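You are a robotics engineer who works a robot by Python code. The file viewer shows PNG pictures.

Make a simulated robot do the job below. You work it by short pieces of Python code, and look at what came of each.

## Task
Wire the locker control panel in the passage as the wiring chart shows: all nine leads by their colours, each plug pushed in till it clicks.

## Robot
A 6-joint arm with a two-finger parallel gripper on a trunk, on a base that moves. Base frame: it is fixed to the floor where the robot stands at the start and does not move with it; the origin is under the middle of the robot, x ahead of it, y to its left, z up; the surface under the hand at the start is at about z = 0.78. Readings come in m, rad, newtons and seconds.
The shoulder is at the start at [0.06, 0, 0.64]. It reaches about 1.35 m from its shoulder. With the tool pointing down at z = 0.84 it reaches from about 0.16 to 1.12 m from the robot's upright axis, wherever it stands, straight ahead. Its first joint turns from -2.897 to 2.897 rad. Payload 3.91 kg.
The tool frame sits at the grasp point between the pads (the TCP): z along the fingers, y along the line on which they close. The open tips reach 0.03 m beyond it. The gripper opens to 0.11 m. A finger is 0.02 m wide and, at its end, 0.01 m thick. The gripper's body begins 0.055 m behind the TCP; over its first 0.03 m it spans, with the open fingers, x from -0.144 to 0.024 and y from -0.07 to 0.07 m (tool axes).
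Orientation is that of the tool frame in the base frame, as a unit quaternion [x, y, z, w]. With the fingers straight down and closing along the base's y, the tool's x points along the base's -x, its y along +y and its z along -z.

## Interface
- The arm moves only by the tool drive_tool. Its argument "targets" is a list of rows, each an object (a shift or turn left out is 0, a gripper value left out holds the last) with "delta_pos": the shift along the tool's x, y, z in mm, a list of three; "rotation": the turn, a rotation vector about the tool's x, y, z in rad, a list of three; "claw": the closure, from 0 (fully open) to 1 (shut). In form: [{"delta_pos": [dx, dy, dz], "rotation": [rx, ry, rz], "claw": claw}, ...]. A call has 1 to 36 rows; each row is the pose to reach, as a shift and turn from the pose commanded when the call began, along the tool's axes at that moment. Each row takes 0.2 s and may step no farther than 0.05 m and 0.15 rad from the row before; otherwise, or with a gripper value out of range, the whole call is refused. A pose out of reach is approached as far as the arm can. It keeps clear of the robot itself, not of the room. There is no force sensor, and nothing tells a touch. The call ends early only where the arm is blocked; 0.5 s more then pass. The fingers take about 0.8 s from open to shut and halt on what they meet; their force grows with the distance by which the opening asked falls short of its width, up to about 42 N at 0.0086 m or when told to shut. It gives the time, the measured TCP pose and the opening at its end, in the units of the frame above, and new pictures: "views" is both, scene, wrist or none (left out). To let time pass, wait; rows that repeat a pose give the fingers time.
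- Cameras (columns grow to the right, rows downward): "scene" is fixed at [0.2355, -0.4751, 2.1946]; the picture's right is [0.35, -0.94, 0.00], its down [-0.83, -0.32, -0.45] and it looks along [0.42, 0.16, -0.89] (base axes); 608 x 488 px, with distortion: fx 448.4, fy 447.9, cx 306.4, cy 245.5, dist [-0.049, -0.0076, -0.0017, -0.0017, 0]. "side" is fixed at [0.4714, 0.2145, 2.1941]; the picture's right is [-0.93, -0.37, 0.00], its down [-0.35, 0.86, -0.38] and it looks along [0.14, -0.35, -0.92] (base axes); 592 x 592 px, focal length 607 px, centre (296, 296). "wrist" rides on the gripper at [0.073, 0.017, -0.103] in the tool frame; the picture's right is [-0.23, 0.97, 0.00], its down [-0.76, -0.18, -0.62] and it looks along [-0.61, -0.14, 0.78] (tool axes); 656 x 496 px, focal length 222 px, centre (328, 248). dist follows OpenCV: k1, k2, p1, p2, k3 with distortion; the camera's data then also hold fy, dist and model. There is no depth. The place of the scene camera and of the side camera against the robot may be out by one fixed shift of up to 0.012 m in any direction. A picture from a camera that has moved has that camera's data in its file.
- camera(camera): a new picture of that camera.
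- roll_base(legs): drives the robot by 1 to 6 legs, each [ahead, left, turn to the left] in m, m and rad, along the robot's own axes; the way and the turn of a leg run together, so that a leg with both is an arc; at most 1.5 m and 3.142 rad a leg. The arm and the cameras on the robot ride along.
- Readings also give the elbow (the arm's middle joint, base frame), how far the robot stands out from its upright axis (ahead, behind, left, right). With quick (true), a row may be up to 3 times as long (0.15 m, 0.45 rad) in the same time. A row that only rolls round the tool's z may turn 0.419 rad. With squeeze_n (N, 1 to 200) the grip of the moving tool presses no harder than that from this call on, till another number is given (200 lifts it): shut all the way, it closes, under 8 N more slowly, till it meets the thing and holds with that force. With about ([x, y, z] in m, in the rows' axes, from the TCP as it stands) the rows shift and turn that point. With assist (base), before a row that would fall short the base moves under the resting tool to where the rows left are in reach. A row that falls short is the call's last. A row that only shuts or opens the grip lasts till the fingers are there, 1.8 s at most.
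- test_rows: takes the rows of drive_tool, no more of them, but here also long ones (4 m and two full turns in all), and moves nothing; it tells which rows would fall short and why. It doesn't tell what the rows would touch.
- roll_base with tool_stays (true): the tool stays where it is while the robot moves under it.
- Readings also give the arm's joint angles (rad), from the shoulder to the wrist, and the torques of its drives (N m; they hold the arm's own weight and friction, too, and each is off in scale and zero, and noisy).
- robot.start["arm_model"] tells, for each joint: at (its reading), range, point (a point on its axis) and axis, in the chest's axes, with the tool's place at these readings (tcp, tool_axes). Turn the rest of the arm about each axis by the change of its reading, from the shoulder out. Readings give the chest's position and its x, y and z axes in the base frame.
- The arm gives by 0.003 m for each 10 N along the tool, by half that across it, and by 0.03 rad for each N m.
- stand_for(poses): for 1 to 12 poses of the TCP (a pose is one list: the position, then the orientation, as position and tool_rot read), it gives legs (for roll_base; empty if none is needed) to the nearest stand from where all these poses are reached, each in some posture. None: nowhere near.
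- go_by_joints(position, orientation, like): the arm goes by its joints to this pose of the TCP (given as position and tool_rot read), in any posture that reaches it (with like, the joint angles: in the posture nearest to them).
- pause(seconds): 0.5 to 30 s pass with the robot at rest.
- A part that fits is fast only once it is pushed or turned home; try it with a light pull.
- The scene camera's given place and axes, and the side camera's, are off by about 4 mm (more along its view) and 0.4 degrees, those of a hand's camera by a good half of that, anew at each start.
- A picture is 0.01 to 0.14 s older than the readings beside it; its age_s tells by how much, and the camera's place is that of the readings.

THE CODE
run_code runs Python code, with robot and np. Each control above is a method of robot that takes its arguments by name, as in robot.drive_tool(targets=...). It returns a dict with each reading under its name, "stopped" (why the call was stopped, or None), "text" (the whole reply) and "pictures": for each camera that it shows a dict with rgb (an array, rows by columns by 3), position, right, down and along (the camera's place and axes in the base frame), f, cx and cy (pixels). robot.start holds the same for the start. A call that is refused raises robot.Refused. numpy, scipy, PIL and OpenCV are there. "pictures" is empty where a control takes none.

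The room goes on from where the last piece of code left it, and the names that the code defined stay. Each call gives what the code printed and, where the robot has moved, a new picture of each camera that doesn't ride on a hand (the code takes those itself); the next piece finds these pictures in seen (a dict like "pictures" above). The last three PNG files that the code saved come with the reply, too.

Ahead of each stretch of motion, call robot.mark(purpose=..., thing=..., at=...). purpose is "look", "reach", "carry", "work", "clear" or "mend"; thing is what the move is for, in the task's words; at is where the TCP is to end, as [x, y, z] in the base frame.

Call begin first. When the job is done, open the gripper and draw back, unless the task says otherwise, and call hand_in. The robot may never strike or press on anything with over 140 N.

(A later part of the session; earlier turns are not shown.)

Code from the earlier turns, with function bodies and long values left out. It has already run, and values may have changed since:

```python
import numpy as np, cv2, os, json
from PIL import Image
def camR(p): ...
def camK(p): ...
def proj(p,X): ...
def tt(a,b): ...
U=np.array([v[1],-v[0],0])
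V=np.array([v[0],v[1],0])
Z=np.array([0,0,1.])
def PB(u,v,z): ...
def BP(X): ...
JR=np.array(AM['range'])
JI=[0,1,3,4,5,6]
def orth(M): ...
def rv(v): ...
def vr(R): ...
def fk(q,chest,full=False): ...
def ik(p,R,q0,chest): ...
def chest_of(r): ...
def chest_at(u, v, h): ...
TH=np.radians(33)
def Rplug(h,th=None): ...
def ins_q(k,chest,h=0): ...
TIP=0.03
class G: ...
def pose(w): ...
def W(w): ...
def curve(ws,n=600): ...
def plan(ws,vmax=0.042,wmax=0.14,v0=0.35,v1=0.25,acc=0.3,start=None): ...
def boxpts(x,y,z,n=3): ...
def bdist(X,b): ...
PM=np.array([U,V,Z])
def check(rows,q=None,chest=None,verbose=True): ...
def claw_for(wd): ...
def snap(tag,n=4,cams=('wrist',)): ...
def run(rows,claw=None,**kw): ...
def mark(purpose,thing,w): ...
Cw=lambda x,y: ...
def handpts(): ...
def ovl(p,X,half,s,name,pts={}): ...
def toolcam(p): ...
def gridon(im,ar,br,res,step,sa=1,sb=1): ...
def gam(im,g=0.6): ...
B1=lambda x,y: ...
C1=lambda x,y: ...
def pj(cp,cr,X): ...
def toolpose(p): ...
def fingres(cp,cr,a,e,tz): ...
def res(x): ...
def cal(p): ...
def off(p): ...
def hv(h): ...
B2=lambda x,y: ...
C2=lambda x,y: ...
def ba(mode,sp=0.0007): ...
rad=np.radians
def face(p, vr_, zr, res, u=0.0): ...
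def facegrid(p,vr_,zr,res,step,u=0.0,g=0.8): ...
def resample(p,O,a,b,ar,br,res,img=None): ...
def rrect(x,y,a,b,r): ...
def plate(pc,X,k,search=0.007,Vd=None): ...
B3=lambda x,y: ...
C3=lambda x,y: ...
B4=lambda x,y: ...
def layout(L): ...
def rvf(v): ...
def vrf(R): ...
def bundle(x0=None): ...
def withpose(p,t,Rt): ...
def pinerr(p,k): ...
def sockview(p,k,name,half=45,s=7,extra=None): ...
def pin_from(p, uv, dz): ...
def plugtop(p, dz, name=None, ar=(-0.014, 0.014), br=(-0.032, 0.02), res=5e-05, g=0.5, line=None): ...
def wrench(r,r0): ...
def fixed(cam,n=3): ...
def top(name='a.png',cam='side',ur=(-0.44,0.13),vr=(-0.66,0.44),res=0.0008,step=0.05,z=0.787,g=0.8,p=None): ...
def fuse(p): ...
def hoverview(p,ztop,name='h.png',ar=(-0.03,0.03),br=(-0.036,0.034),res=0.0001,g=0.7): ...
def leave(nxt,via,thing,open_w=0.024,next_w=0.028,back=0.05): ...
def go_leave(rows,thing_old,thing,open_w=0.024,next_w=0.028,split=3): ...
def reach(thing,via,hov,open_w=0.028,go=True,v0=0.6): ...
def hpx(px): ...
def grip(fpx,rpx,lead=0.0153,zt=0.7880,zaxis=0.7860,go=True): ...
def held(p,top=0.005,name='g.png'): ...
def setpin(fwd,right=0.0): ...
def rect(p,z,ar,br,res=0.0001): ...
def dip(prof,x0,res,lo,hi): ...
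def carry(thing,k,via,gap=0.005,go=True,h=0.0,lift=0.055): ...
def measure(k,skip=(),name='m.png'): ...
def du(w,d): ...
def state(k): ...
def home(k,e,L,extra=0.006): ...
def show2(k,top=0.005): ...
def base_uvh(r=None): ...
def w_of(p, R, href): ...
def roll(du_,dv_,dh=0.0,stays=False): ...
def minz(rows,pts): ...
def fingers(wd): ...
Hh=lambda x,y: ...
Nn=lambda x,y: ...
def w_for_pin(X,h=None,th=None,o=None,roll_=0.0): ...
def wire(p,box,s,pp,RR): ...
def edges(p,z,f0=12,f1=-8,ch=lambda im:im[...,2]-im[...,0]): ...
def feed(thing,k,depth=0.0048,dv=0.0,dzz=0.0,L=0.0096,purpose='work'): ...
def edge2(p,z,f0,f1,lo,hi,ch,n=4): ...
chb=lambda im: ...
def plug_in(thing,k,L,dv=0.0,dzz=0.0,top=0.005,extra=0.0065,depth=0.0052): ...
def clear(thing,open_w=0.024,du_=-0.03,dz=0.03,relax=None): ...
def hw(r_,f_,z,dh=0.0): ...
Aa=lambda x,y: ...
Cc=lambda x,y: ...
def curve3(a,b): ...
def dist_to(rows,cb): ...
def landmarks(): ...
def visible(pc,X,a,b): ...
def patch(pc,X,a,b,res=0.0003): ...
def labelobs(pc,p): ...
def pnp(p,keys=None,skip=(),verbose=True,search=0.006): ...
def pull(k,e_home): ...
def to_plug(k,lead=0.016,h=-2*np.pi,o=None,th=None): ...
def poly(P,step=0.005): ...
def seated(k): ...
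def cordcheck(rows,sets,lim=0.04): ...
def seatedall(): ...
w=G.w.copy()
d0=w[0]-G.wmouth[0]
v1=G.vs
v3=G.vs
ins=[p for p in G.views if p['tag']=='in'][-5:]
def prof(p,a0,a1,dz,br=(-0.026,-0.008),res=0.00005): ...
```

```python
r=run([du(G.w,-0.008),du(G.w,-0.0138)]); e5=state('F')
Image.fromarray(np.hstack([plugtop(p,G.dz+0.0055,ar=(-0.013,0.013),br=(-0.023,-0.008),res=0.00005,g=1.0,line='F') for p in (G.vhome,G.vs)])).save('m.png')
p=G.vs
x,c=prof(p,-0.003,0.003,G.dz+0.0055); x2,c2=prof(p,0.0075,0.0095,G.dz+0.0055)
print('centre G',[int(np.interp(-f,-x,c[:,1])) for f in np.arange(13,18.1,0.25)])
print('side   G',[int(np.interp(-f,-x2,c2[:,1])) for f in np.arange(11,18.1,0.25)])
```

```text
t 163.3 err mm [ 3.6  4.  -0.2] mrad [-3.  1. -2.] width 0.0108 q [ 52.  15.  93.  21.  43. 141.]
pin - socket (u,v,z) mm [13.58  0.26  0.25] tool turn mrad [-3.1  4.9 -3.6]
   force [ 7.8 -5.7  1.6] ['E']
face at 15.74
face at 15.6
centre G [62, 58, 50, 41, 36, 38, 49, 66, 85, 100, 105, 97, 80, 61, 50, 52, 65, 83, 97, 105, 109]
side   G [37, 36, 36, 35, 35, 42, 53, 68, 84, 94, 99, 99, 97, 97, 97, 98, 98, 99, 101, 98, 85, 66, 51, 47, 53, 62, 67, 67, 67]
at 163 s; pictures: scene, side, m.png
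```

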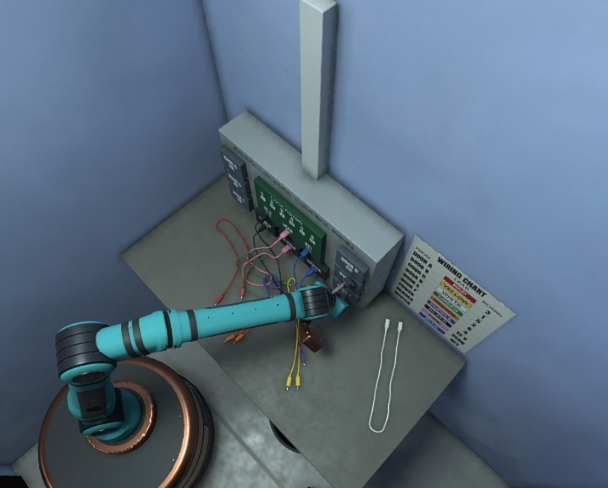

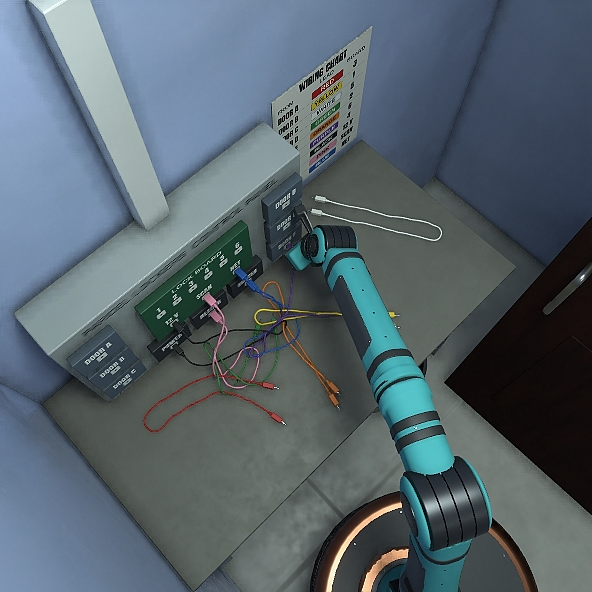

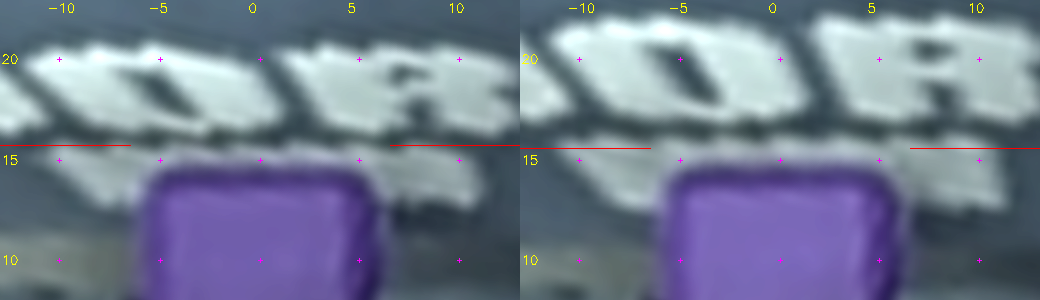

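```python
G.done.add('F')
ps=fixed('side',6); pc=fixed('scene',6)
def crop(p,X,half,s,g=0.8):
    uv=proj(p,X); x0,y0=int(uv[0]-half[0]),int(uv[1]-half[1]); im=gam(p['rgb'],g)[y0:y0+2*half[1],x0:x0+2*half[0]]
    return np.array(Image.fromarray(im).resize((2*half[0]*s,2*half[1]*s),Image.BICUBIC)),(x0,y0,s)
a,ca=crop(ps,PB(-0.08,-0.02,0.87),(75,70),5); b,cb=crop(pc,PB(-0.08,-0.02,0.87),(53,50),7)
Image.fromarray(np.hstack([a,b])).save('a.png'); print(ca,cb,a.shape)
Image.fromarray(gam(G.vs['rgb'],0.7)).resize((1312,992),Image.LANCZOS).save('b.png')
```

```text
(166, 261, 5) (220, 215, 7) (700, 750, 3)
at 163 s; pictures: a.png, b.png
```

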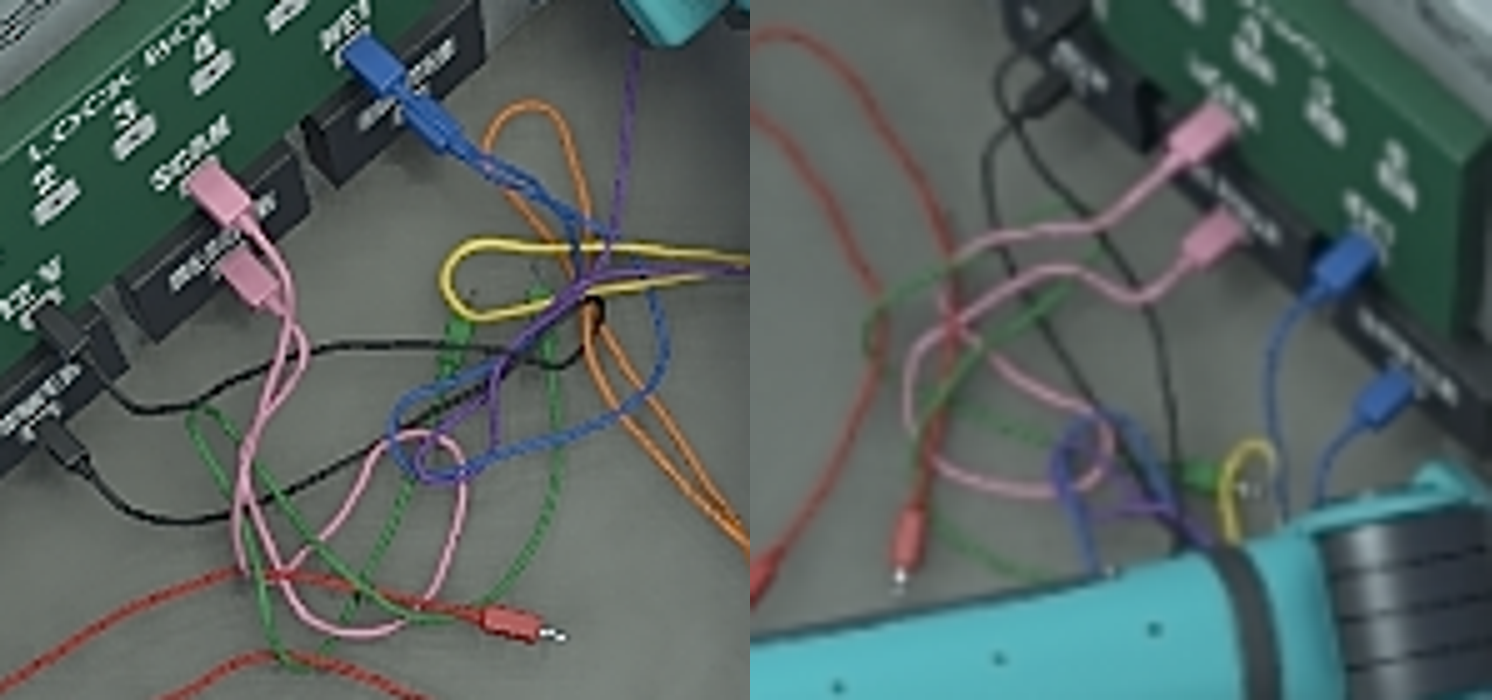

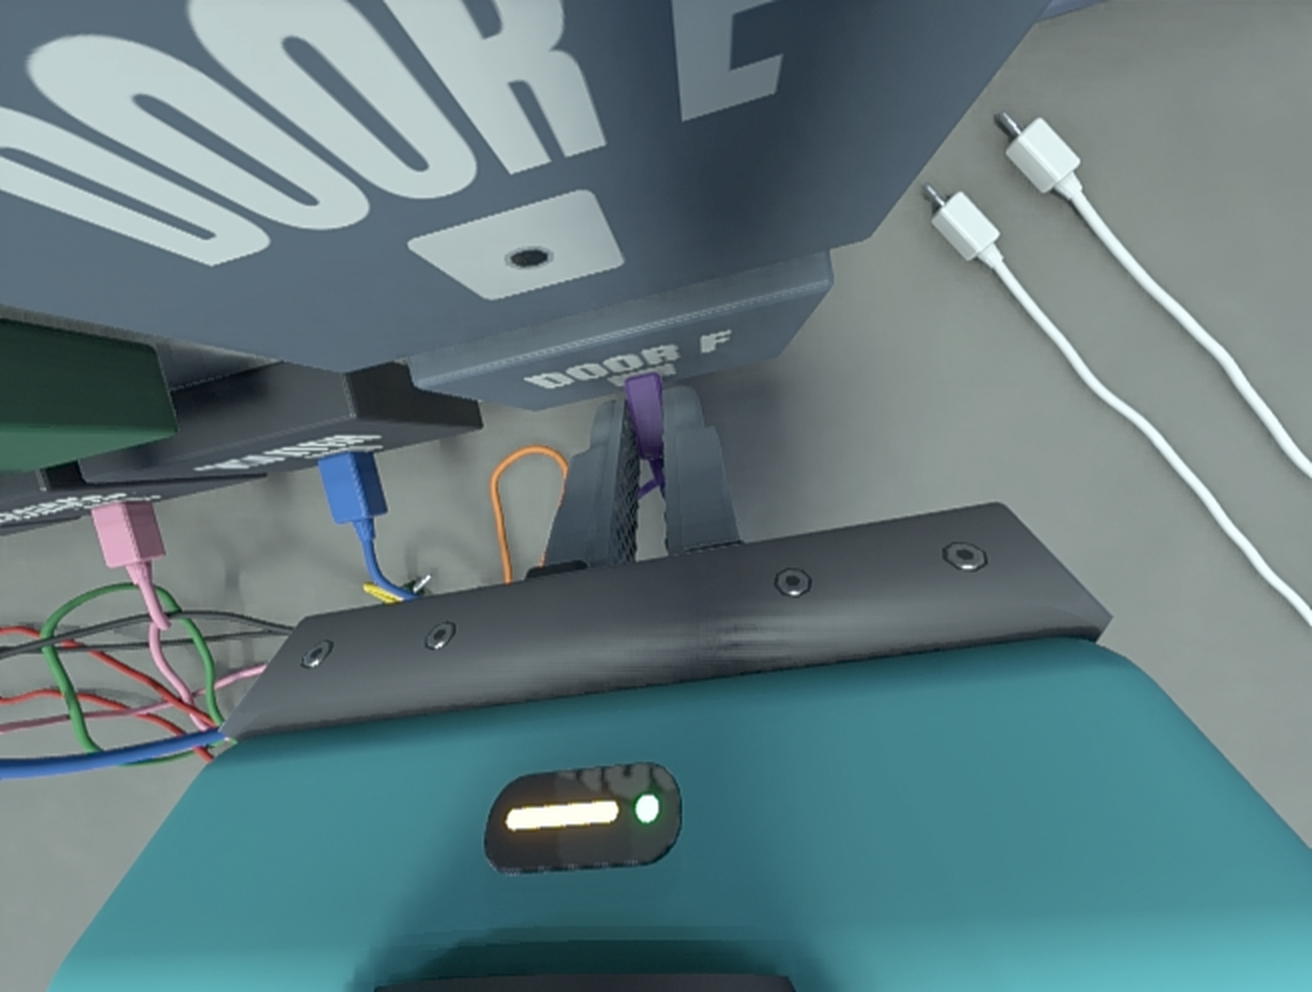

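```python
def rayd(p,uv):
    d=p.get('dist',None); x=cv2.undistortPoints(np.array(uv,float).reshape(-1,1,2),camK(p),np.zeros(5) if d is None else np.array(d,float))[:,0]
    r=np.c_[x,np.ones(len(x))]@camR(p); return r/np.linalg.norm(r,axis=1,keepdims=True)
def tri2(pa,A,pb,B):
    B=poly(B,0.1); ra=rayd(pa,A); rb=rayd(pb,B); oa=np.array(pa['position']); ob=np.array(pb['position']); out=[]
    for a in ra:
        n=np.cross(a,rb); nn=np.linalg.norm(n,axis=1); d=np.abs(n@(ob-oa))/nn; i=d.argmin()
        s=np.linalg.lstsq(np.c_[a,-rb[i]],ob-oa,rcond=None)[0]; out.append(np.r_[BP((oa+s[0]*a+ob+s[1]*rb[i])/2),d[i]])
    return np.array(out)
def unc(P,c,dx=0): return (np.array(P,float)-[dx,0])/c[2]+c[:2]
A=unc([(1345,265),(1320,290),(1290,325),(1273,365),(1272,420),(1280,480),(1283,520)],cb,750)
B=unc([(360,50),(395,90),(440,135),(480,165),(520,178),(560,208),(600,228),(630,260),(658,305),(665,345)],ca)
print((tri2(pc,A,ps,B)*1000).round())
A=unc([(1390,398),(1365,422),(1330,455),(1320,490)],cb,750)
B=unc([(410,100),(455,150),(490,172),(530,195),(570,225),(578,260),(570,290)],ca)
print((tri2(pc,A,ps,B)*1000).round())
print(BP(G.S['NET']),BP(G.S['ROUTER']))
```

```text
[[  -8.  -93.  963.    0.]
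 [ -23.  -92.  960.    0.]
 [ -43.  -93.  955.    0.]
 [ -58.  -97.  944.    0.]
 [ -70. -109.  922.    0.]
 [ -80. -122.  891.    0.]
 [ -87. -130.  869.    0.]]
[[  -5. -118.  855.    0.]
 [ -21. -118.  853.    0.]
 [ -47. -120.  861.    0.]
 [ -60. -127.  852.    0.]]
[ 0.0079 -0.093   0.9593] [ 0.0079 -0.118   0.8549]
at 163 s; pictures: none, as the robot has not moved
```

```python
r=clear('purple plug in DOOR F',open_w=0.034,du_=-0.04,dz=0.04)
NETC=poly(np.array([[8,-93,959],[-23,-92,960],[-43,-93,955],[-58,-97,944],[-70,-109,922],[-80,-122,891],[-87,-130,869]])/1000)
wR=to_plug('ROUTER',lead=0.0165,th=rad(44)); print(wR)
def back(w,d): return w+np.r_[-d*np.sin(w[4])*hv(w[3])[:2],d*np.cos(w[4]),0,0,0]
via=[[-0.105,-0.21,0.955,wR[3],rad(40),0],back(wR,0.15),back(wR,0.085),back(wR,0.012)]
rows=plan(via,v0=0.6,v1=0.2); qs,marg,cl=check(rows); o=cordcheck(rows,{'NET':NETC,'SCAN':seated('SCAN'),'F':seated('F')})
print((rows[:,:3]*1000).round())
```

```text
t 165.1 err mm [ 0.4  3.6 -0.5] mrad [4. 7. 6.] width 0.0337 q [ 53.  11.  94.  21.  47. 140.]
[-0.0096 -0.1207  0.8554 -6.2867  0.7679  0.    ]
9 rows; q end [ 44.   8. 107.  31.  26. 138.] margin [110.  82.  38. 133.  70.  31.] min|q6| 26.0 {}
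{('NET', 'body'): (1, 8.0)}
[[ -66. -237.  926.]
 [ -88. -214.  943.]
 [-106. -181.  957.]
 [-109. -141.  959.]
 [ -89. -120.  937.]
 [ -60. -121.  908.]
 [ -38. -121.  885.]
 [ -24. -121.  870.]
 [ -18. -121.  864.]]
at 165 s; pictures: scene, side
```

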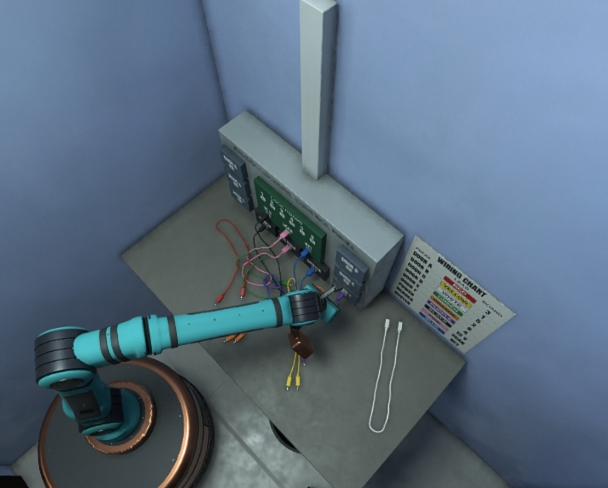

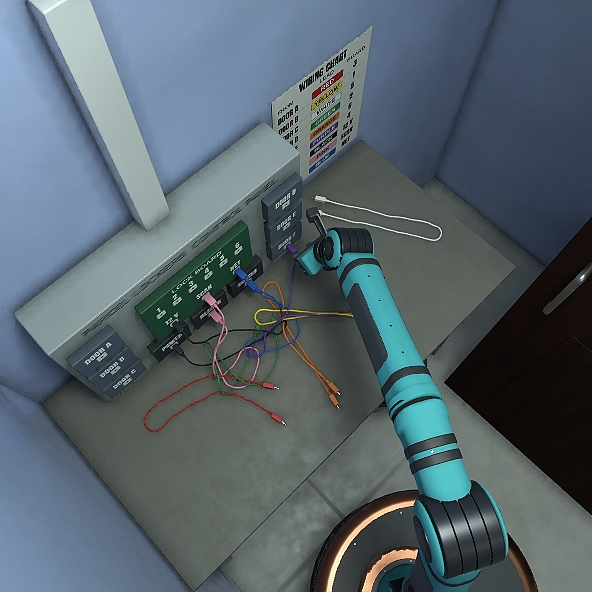

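```python
wR=to_plug('ROUTER',lead=0.015,th=rad(44))
via=[[-0.105,-0.21,0.955,wR[3],rad(40),0],back(wR,0.15),back(wR,0.085),back(wR,0.012)]
rows=plan(via,v0=0.6,v1=0.2)
mark('reach','blue plug in ROUTER',wR); r=run(rows)
p=snap('re',6); t,Rt=pnp(p); print('ends - socket',(PM@(t+TIP*Rt[:,2]-G.S['ROUTER'])*1000).round(1), 'wanted', (back(wR,0.012)[:3]+G.oi-BP(G.S['ROUTER']))*1000)
Image.fromarray(gam(p['rgb'],0.7)).resize((1312,992),Image.LANCZOS).save('b.png')
```

```text
t 167.2 err mm [-2.1  2.3  1.1] mrad [-1. 10.  2.] width 0.0337 q [ 44.   8. 107.  30.  27. 139.]
no plates
pnp [] ['Fl', 'READERl'] max res 0.1 sd [0.12 0.26 0.13] true-cmd [-0.5  1.9  1.3] [-0.  11.8  4. ]
ends - socket [-25.1  -0.7  10.2] wanted [-23.3358   0.0293   8.6321]
at 167 s; pictures: scene, side, b.png
```

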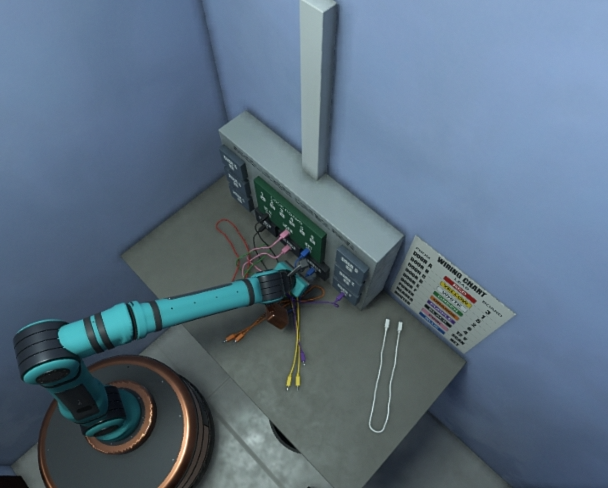

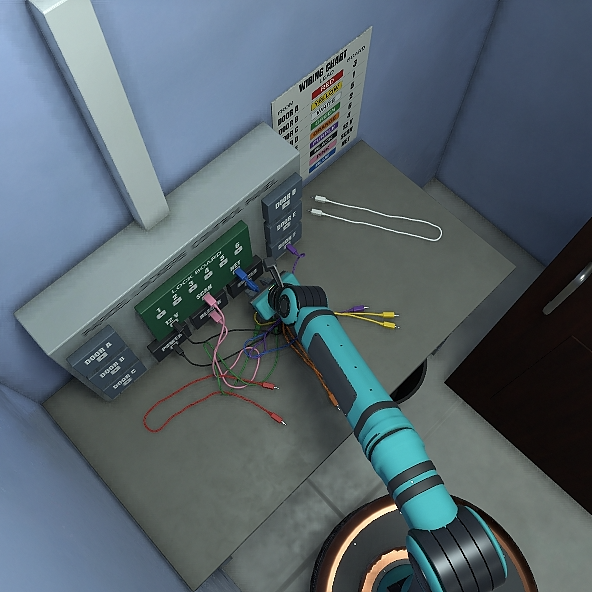

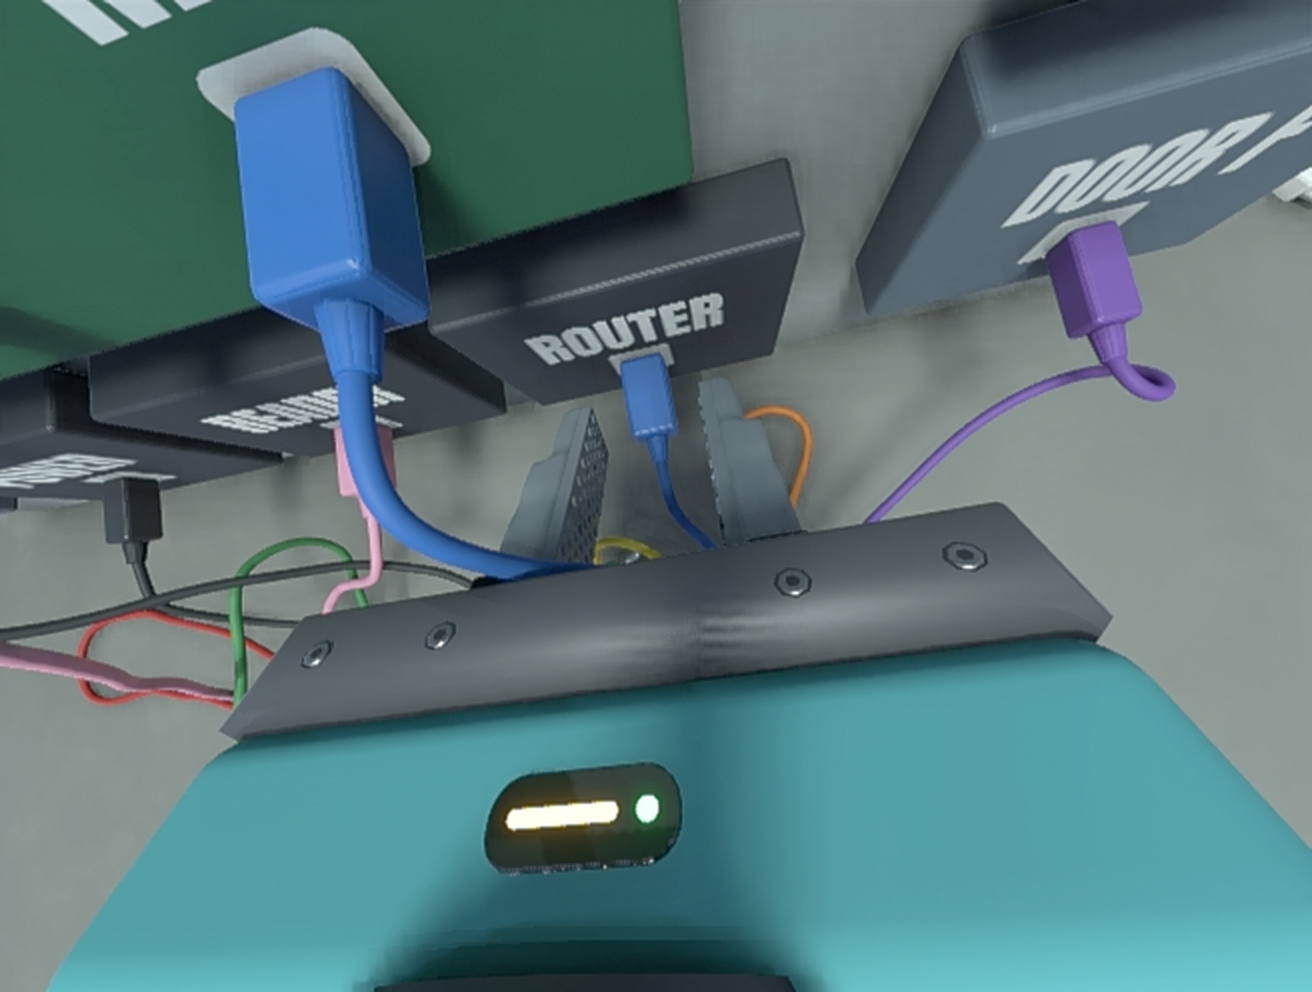

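```python
def tview(p,dz,ar=(-0.016,0.016),br=(-0.03,0.0),res=0.00006,g=0.6,raw=False):
    pc=dict(p); pc['position']=G.cp; pc['right'],pc['down'],pc['along']=G.cr; Rl=Rplug(0,p['w'][4]).T
    im=resample(pc,np.array([0,0,TIP])+dz*(Rl@Z),-Rl@V,-Rl@U,ar,br,res).astype(float)
    if raw: return im
    im=np.clip(im/np.percentile(im,99.5),0,1)**g*255; return gridon(im.astype(np.uint8),ar,br,res,0.005,1,-1)
def repress(thing,k,wg,push=0.011):
    r=run([(G.w+wg)/2,wg,wg],claw=[G.claw,G.claw,1.0]); G.r0=r; a=snap('re',6)
    mark('work',thing,du(wg,0.0004)); r=run([du(wg,push*x) for x in (0.35,0.7,1.0)]); b=snap('re',6); G.F=wrench(r,G.r0); print('press',G.F)
    r=run([du(wg,push*0.3),du(wg,-0.0030)]); c=snap('re',6); G.F=wrench(r,G.r0); print('pull',G.F)
    G.re=(a,b,c); Image.fromarray(np.hstack([tview(p,0.007) for p in G.re])).save('m.png')
wg=wR+np.r_[0.0015,0.0007,-0.0018,0,0,0]
repress('blue plug in ROUTER','ROUTER',wg)
```

```text
t 168.5 err mm [ 0.4  0.6 -0.6] mrad [ 3. 11.  8.] width 0.0148 q [ 43.   9. 106.  30.  26. 138.]
t 169.4 err mm [-10.5   1.8  -0.5] mrad [ 2. 32.  5.] width 0.0147 q [ 43.  10. 105.  28.  27. 141.]
press [-33.4  -0.8  -3.4]
t 170.0 err mm [ 2.4  3.2 -1. ] mrad [-2.  9. -1.] width 0.0147 q [ 43.   9. 107.  30.  25. 139.]
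pull [ 4.3 -4.3  0.4]
at 170 s; pictures: scene, side, m.png
```

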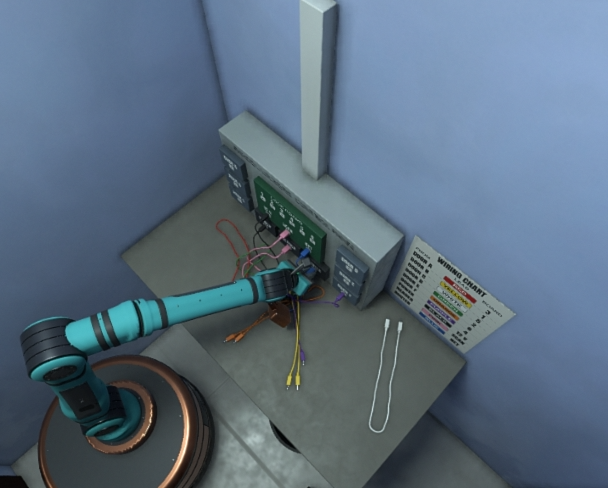

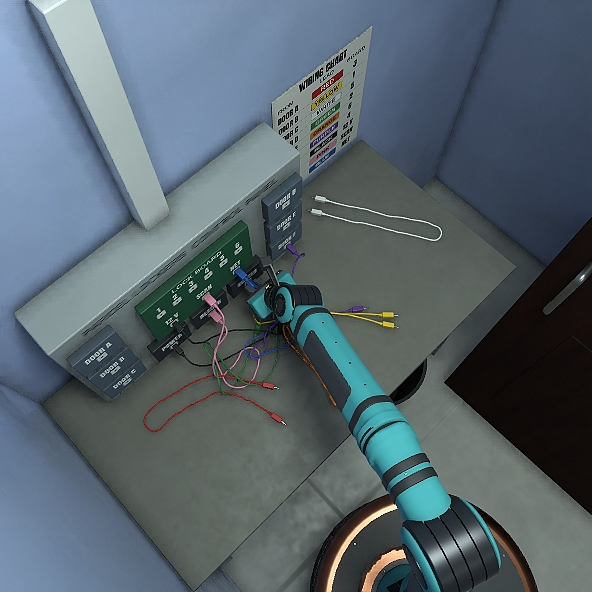

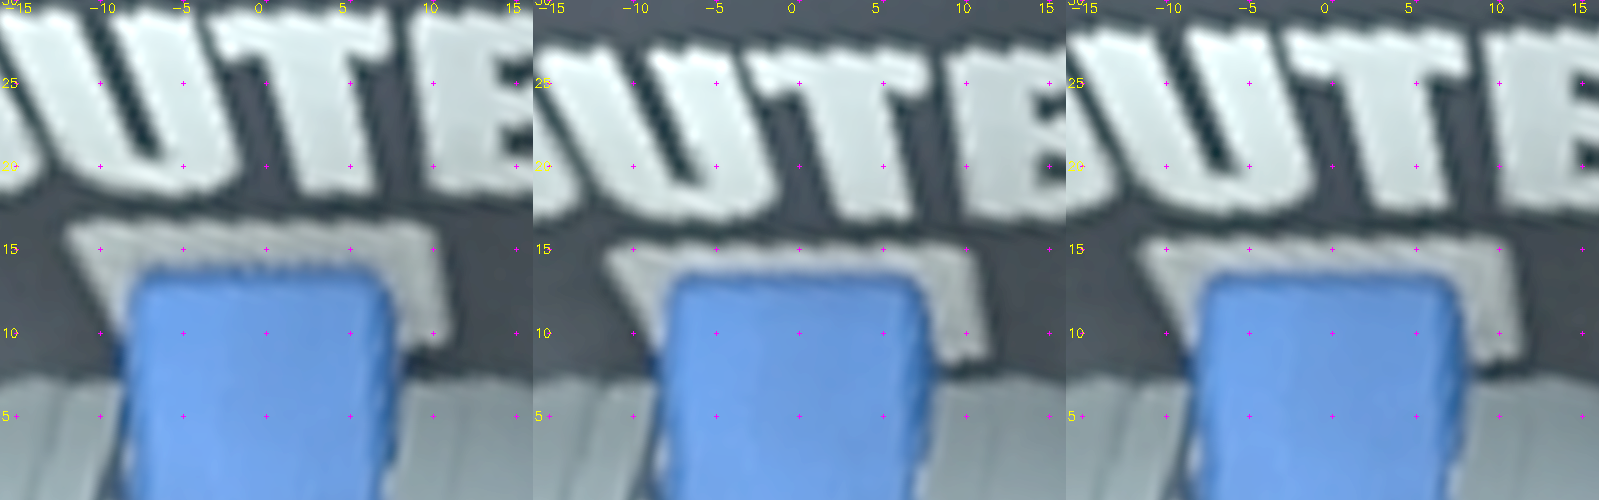

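```python
def edges(p,dz=0.004,a_side=(0.0088,0.0098)):
    res=0.00005; br=(-0.024,-0.004); x=-(br[0]+(np.arange(400)+.5)*res)*1000
    c=tview(p,dz,ar=(-0.002,0.004),br=br,res=res,raw=True).mean(1); s=tview(p,dz,ar=a_side,br=br,res=res,raw=True).mean(1)
    return x,c,s
def which(p): 
    X=pose(p['w'])[0]; return min(G.S,key=lambda k:np.linalg.norm(G.S[k]-X-0.03*pose(p['w'])[1][:,2]-0.015*U))
L_=[(i,which(p),p['r']['t'],p['tag']) for i,p in enumerate(G.views) if p['tag'] in('in','re')]
print(L_)
ims=[]
for i,k,t,tag in L_:
    p=G.views[i]; im=tview(p,0.004,ar=(-0.013,0.013),br=(-0.022,-0.008),res=0.0001,g=0.7).copy()
    cv2.putText(im,f'{i} {k} {t}',(30,132),0,0.45,(255,0,0),1); ims.append(im)
while len(ims)%6: ims.append(ims[0]*0)
Image.fromarray(np.vstack([np.hstack(ims[j:j+6]) for j in range(0,len(ims),6)])).save('m.png')
```

```text
[(29, '12V', 37.0, 'in'), (30, '12V', 38.3, 'in'), (31, '12V', 38.9, 'in'), (32, '12V', 39.3, 'in'), (42, 'NET', 60.2, 'in'), (43, 'NET', 61.0, 'in'), (44, 'NET', 61.5, 'in'), (49, 'ROUTER', 71.0, 'in'), (50, 'ROUTER', 72.4, 'in'), (51, 'ROUTER', 73.2, 'in'), (57, 'NET', 88.7, 'in'), (58, 'NET', 89.9, 'in'), (59, 'NET', 90.6, 'in'), (60, 'NET', 91.0, 'in'), (66, 'READER', 113.7, 'in'), (67, 'READER', 114.8, 'in'), (68, 'READER', 115.4, 'in'), (72, 'SCAN', 129.1, 'in'), (73, 'SCAN', 130.1, 'in'), (74, 'SCAN', 130.6, 'in'), (75, 'SCAN', 131.5, 'in'), (76, 'SCAN', 132.2, 'in'), (77, 'NET', 135.2, 're'), (78, 'NET', 135.7, 'in'), (79, 'NET', 136.7, 'in'), (80, 'NET', 137.4, 'in'), (81, 'NET', 138.1, 'in'), (86, 'F', 159.9, 'in'), (87, 'F', 160.7, 'in'), (88, 'F', 161.3, 'in'), (89, 'F', 161.8, 'in'), (90, 'F', 162.4, 'in'), (91, 'F', 163.3, 'in'), (92, 'ROUTER', 167.2, 're'), (93, 'ROUTER', 168.5, 're'), (94, 'ROUTER', 169.4, 're'), (95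, 'ROUTER', 170.0, 're')]
at 170 s; pictures: m.png
```

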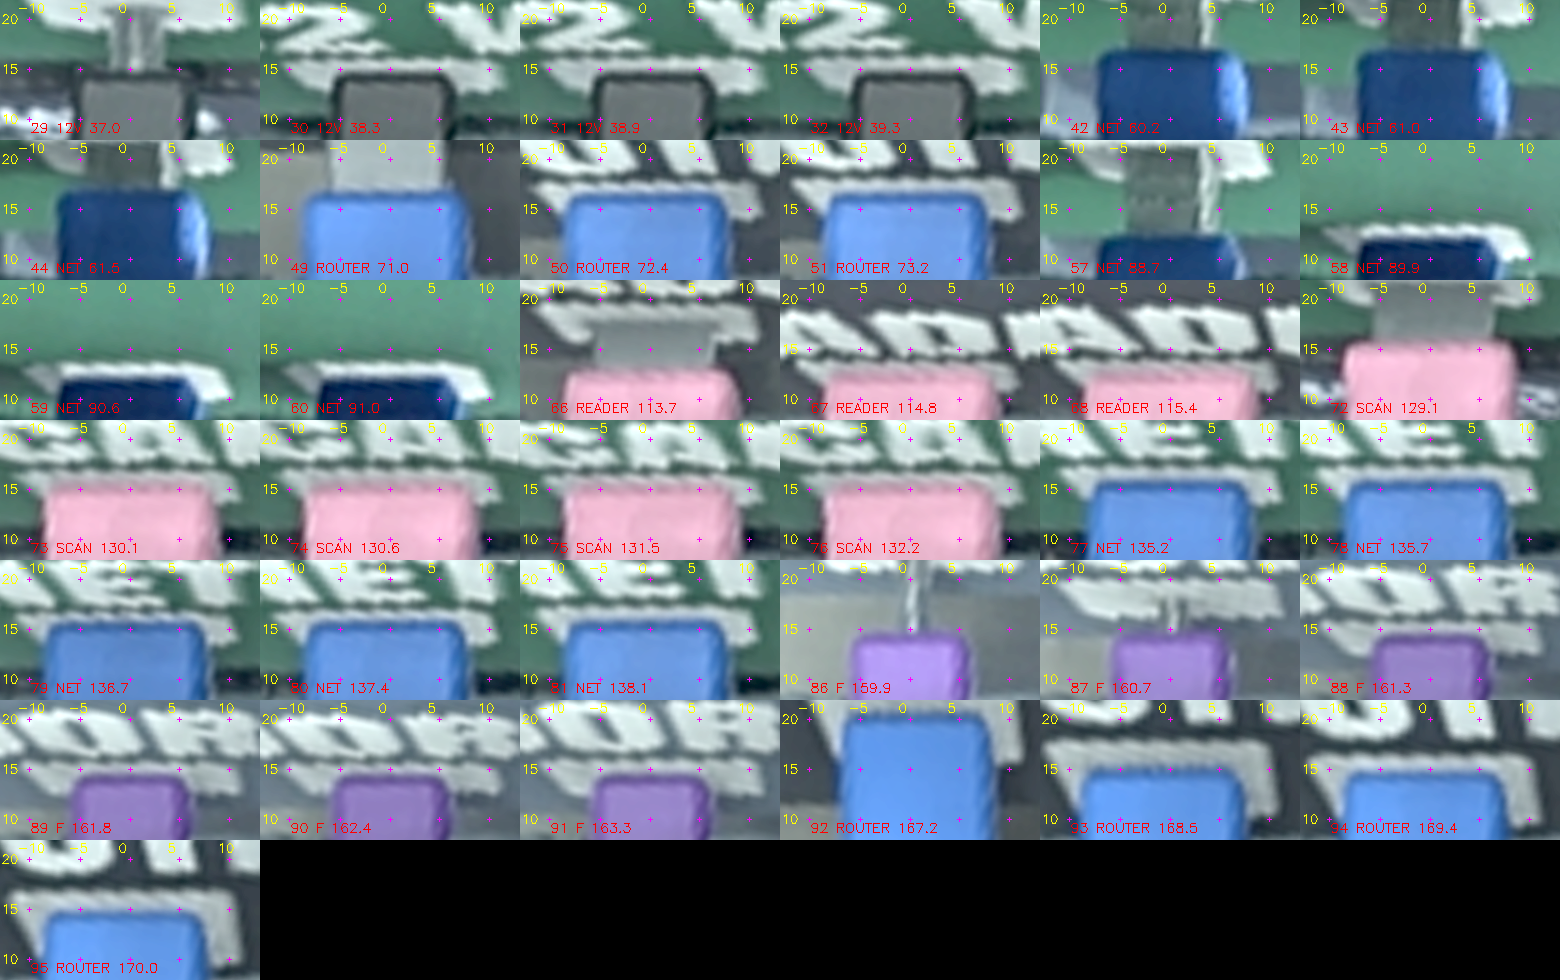

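```python
from scipy.ndimage import gaussian_filter1d as gf
def gapm(p,hh=5.5,dz=0.004,verbose=False):
    x,c,s=edges(p,dz,(0.0090,0.0098)); x=x[::-1]; c=c[::-1]; s=s[::-1]
    ref=c[(x>8)&(x<10)].mean(0); chroma=(c-c.mean(1,keepdims=True))@(ref-ref.mean()); chroma/= ((ref-ref.mean())**2).sum()+1e-6
    lum=c[:,1] if ref[2]>ref[1]+5 or ref[0]>ref[1]+5 else c.mean(1)
    g=np.gradient(gf(lum,2)); m=(x>11.5)&(x<17.5); pk=[i for i in np.where(m)[0] if g[i]>g[i-1] and g[i]>=g[i+1] and g[i]>0.45*g[m].max()]; xs=x[pk[0]]
    gs=np.gradient(gf(s.min(1),2)); th=p['w'][4]; xc=(0.073*np.cos(th)-0.133*np.sin(th))*1000; H=(0.073*np.sin(th)+0.133*np.cos(th))*1000; sl=(xs-xc)/H
    m1=(x>xs-hh*sl-9.7*sl-0.8)&(x<xs-hh*sl-9.7*sl+1.6); m2=(x>xs-hh*sl+9.7*sl-0.8)&(x<xs-hh*sl+9.7*sl+1.6)
    lo=x[m1][gs[m1].argmax()]; hi=x[m2][gs[m2].argmin()]
    gt=np.gradient(gf(c.mean(1),2)); m3=(x>xs+0.2)&(x<xs+3.5); hi2=x[m3][gt[m3].argmin()]
    return round(xs,2),round(lo,2),round(hi,2),round(hi2,2),'gap',round((lo+hi)/2+hh*sl-xs,2),'topgap',round(hi2-xs-(9.7-hh)*sl,2)
for i,k,t,tag in L_:
    if i in (30,31,32,50,51,67,68,73,74,75,76,77,78,79,80,81,88,89,90,91,93,94,95): print(i,k,t,*gapm(G.views[i]))
print([(i,p['tag'],p['r'].get('t')) for i,p in enumerate(G.views[:30])])
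```

```text
30 12V 38.3 14.98 12.78 15.93 15.98 gap 0.33 topgap 0.27
31 12V 38.9 14.98 12.72 16.02 16.12 gap 0.35 topgap 0.42
32 12V 39.3 14.92 12.72 16.02 16.23 gap 0.4 topgap 0.57
50 ROUTER 72.4 16.77 14.02 17.73 17.73 gap 0.12 topgap 0.17
51 ROUTER 73.2 16.88 13.98 18.02 18.02 gap 0.15 topgap 0.37
67 READER 114.8 14.58 11.23 15.52 15.42 gap -0.26 topgap 0.13
68 READER 115.4 14.82 11.42 16.08 15.68 gap -0.13 topgap 0.13
73 SCAN 130.1 15.98 13.78 16.62 16.88 gap 0.21 topgap 0.15
74 SCAN 130.6 16.18 13.62 16.67 17.08 gap -0.03 topgap 0.14
75 SCAN 131.5 17.42 13.78 17.98 18.68 gap -0.51 topgap 0.46
76 SCAN 132.2 15.82 13.42 16.58 16.67 gap 0.16 topgap 0.1
77 NET 135.2 16.08 13.62 17.08 19.33 gap 0.32 topgap 2.46
78 NET 135.7 16.12 13.82 17.08 19.33 gap 0.37 topgap 2.4
79 NET 136.7 15.82 13.62 16.32 18.32 gap 0.18 topgap 1.71
80 NET 137.4 16.02 13.58 16.62 18.88 gap 0.11 topgap 2.06
81 NET 138.1 16.12 13.52 16.98 19.42 gap 0.17 topgap 2.5
88 F 161.3 14.72 12.78 15.78 15.78 gap 0.49 topgap 0.33
89 F 161.8 14.68 12.72 15.38 15.68 gap 0.32 topgap 0.28
90 F 162.4 14.68 12.82 15.38 15.58 gap 0.37 topgap 0.18
91 F 163.3 14.72 12.62 16.02 15.93 gap 0.54 topgap 0.48
93 ROUTER 168.5 15.52 10.48 17.58 17.82 gap 0.58 topgap 0.71
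94 ROUTER 169.4 14.98 9.52 16.28 16.38 gap -0.01 topgap -0.17
95 ROUTER 170.0 14.98 9.52 16.77 16.77 gap 0.24 topgap 0.23
[(0, 'start', 0.0), (1, 'start', 0.0), (2, 'start', 0.0), (3, 'hov', 2.9), (4, 'hov', 2.9), (5, 'hov', 2.9), (6, 'low', 4.0), (7, 'low', 4.0), (8, 'low', 4.0), (9, 'grip', 5.3), (10, 'lift', 9.2), (11, 'lift', 9.2), (12, 'lift', 9.2), (13, 's1', 11.8), (14, 's1', 11.8), (15, 's1', 11.8), (16, 's2', 13.9), (17, 's2', 13.9), (18, 's2', 13.9), (19, 'st', 15.6), (20, 'mouth', 17.1), (21, 'in4', 18.2), (22, 'home', 19.4), (23, 'press', 19.8), (24, 'pull', 20.5), (25, 'pull', 21.0), (26, 'hover', 28.4), (27, 'grip', 30.1), (28, 'mouth', 35.8), (29, 'in', 37.0)]
at 170 s; pictures: none, as the robot has not moved
```

```python
w0=du(G.w,0.0028); w1=back(w0,0.135); rows=plan([w1],v0=0.3,v1=0.7,start=w0); mark('clear','blue plug in ROUTER',w1)
r=run(np.vstack([[w0],[w0],rows]),claw=[G.claw]+[claw_for(0.034)]*(len(rows)+1))
top('a.png','side',ur=(-0.40,0.05),vr=(-0.45,0.15),res=0.0005,step=0.025); top('b.png','scene',ur=(-0.40,0.05),vr=(-0.45,0.15),res=0.0005,step=0.025)
p=snap('w',4); Image.fromarray(gam(p['rgb'],0.7)).resize((1312,992),Image.LANCZOS).save('c.png')
```

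```text
t 172.3 err mm [1.1 1.9 0.5] mrad [ 1.  9. -2.] width 0.0336 q [ 46.  -2. 108.  26.  35. 142.]
at 172 s; pictures: scene, side, a.png, b.png, c.png
```

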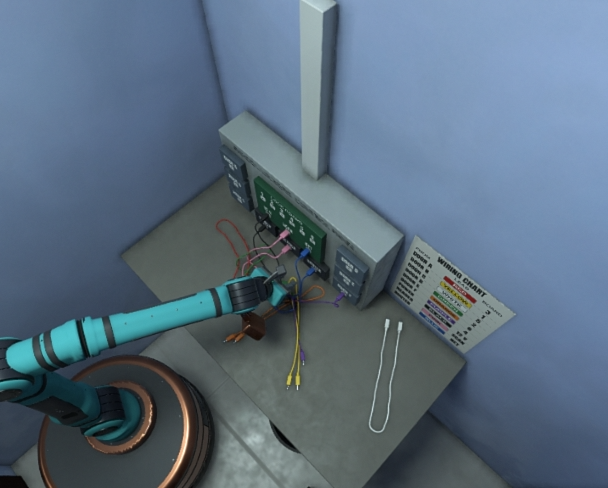

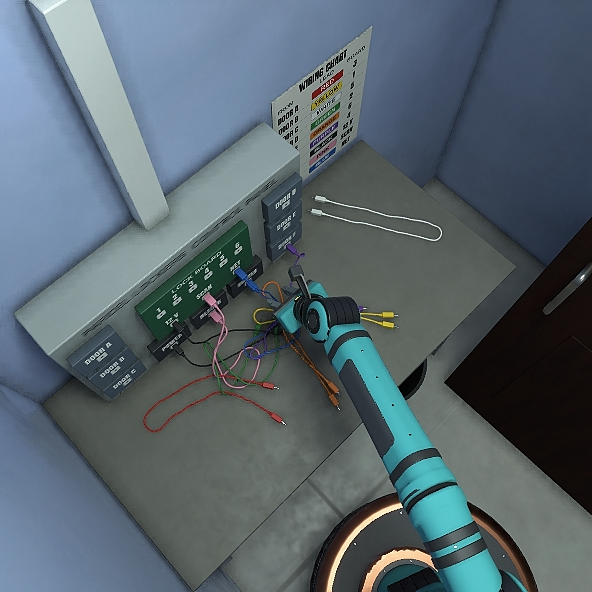

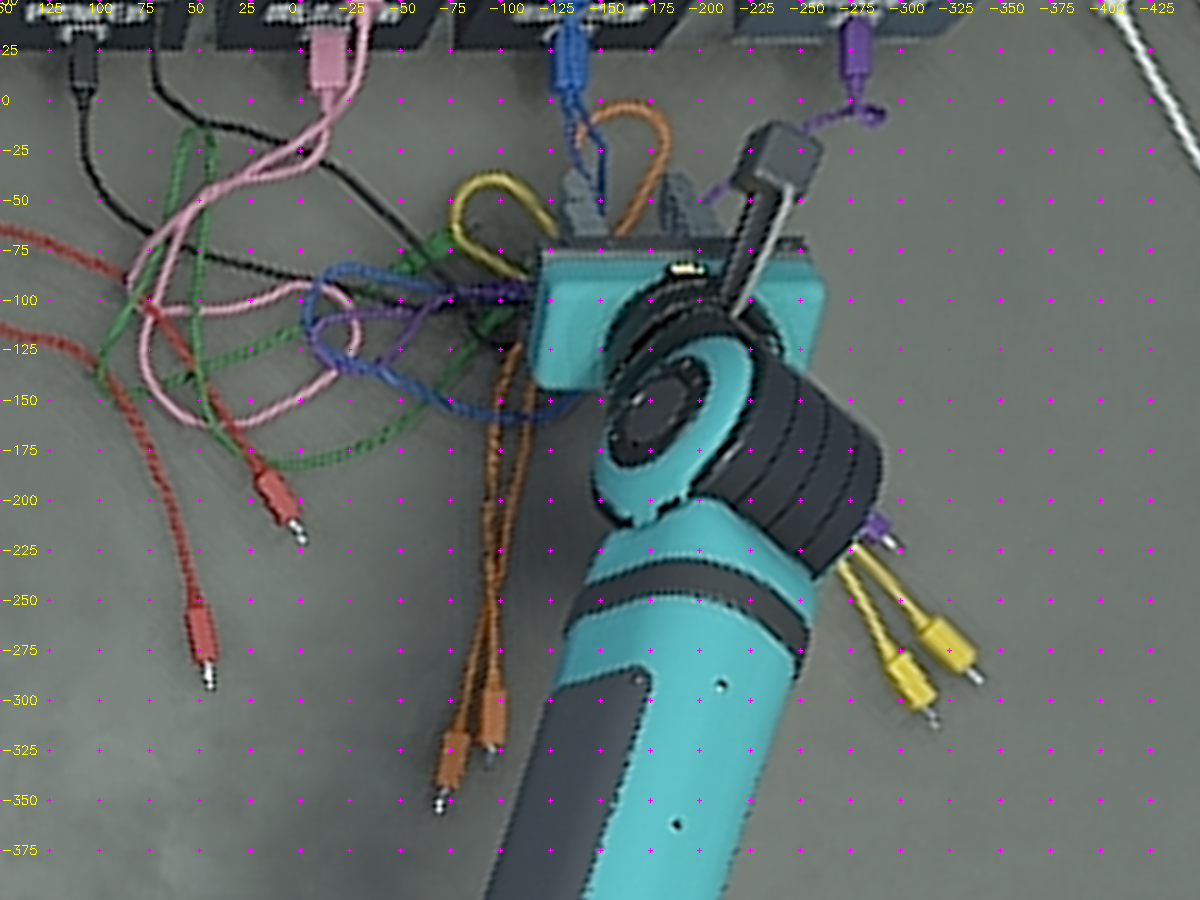

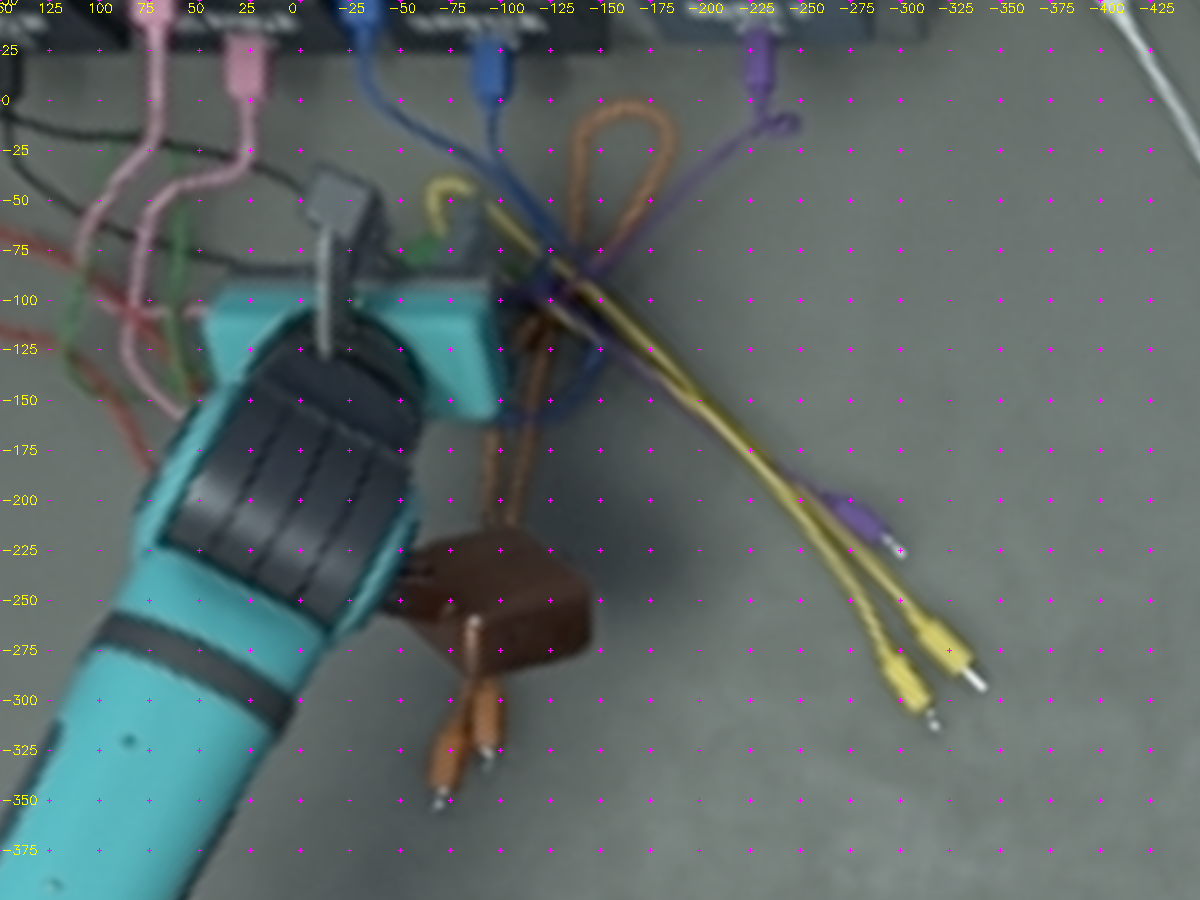

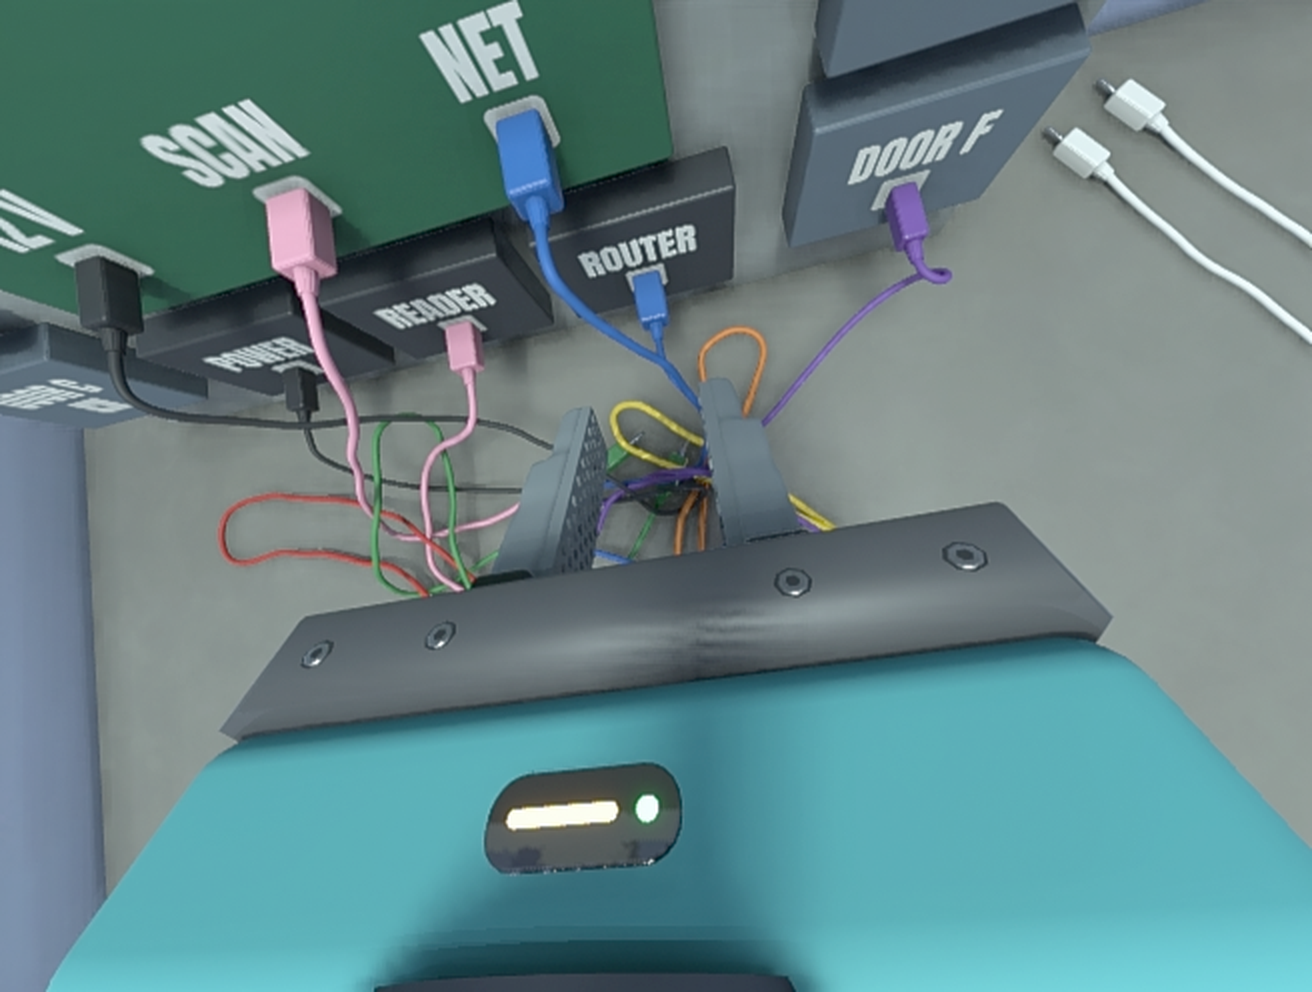

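```python
top('a.png','side',ur=(-0.38,-0.22),vr=(-0.17,0.0),res=0.0002,step=0.01)
hov=np.array([-0.331,-0.076,0.812,rad(-190),TH,0]); hov[:2]-=G.oc[:2]
via=[[-0.17,-0.12,0.965,rad(-335),rad(32),0],[-0.29,-0.10,0.94,rad(-255),rad(22),0],[-0.335,-0.078,0.90,rad(-192),rad(26),0],hov+[0,0,0.035,0,0,0]]
rows=reach('orange plug',via,hov,go=False); o=cordcheck(rows,dict(seatedall(),NETC=NETC))
g=hov.copy(); g[2]=0.7866; check([g],q=check(rows,verbose=False)[0][-1]); print(np.degrees(JR[JI]))
```

```text
25 rows; q end [ 43.   6. 112.  -4.  95.  -7.] margin [109.  82.  35. 132.  16.  36.] min|q6| 39.0 {}
{('NET', 'copper'): (26, 22.0), ('SCAN', 'copper'): (33, 22.0), ('NETC', 'copper'): (37, 24.0)}
1 rows; q end [ 43.   7. 113.  -4.  92.  -7.] margin [121.  91.  34. 160.  23. 165.] min|q6| 92.0 {('copper', 'table'): 19}
[[-164.      164.    ]
 [ -84.0002  118.0001]
 [   2.0002  146.9998]
 [-164.      164.    ]
 [-115.0001  115.0001]
 [-172.0002  172.0002]]
at 172 s; pictures: a.png
```

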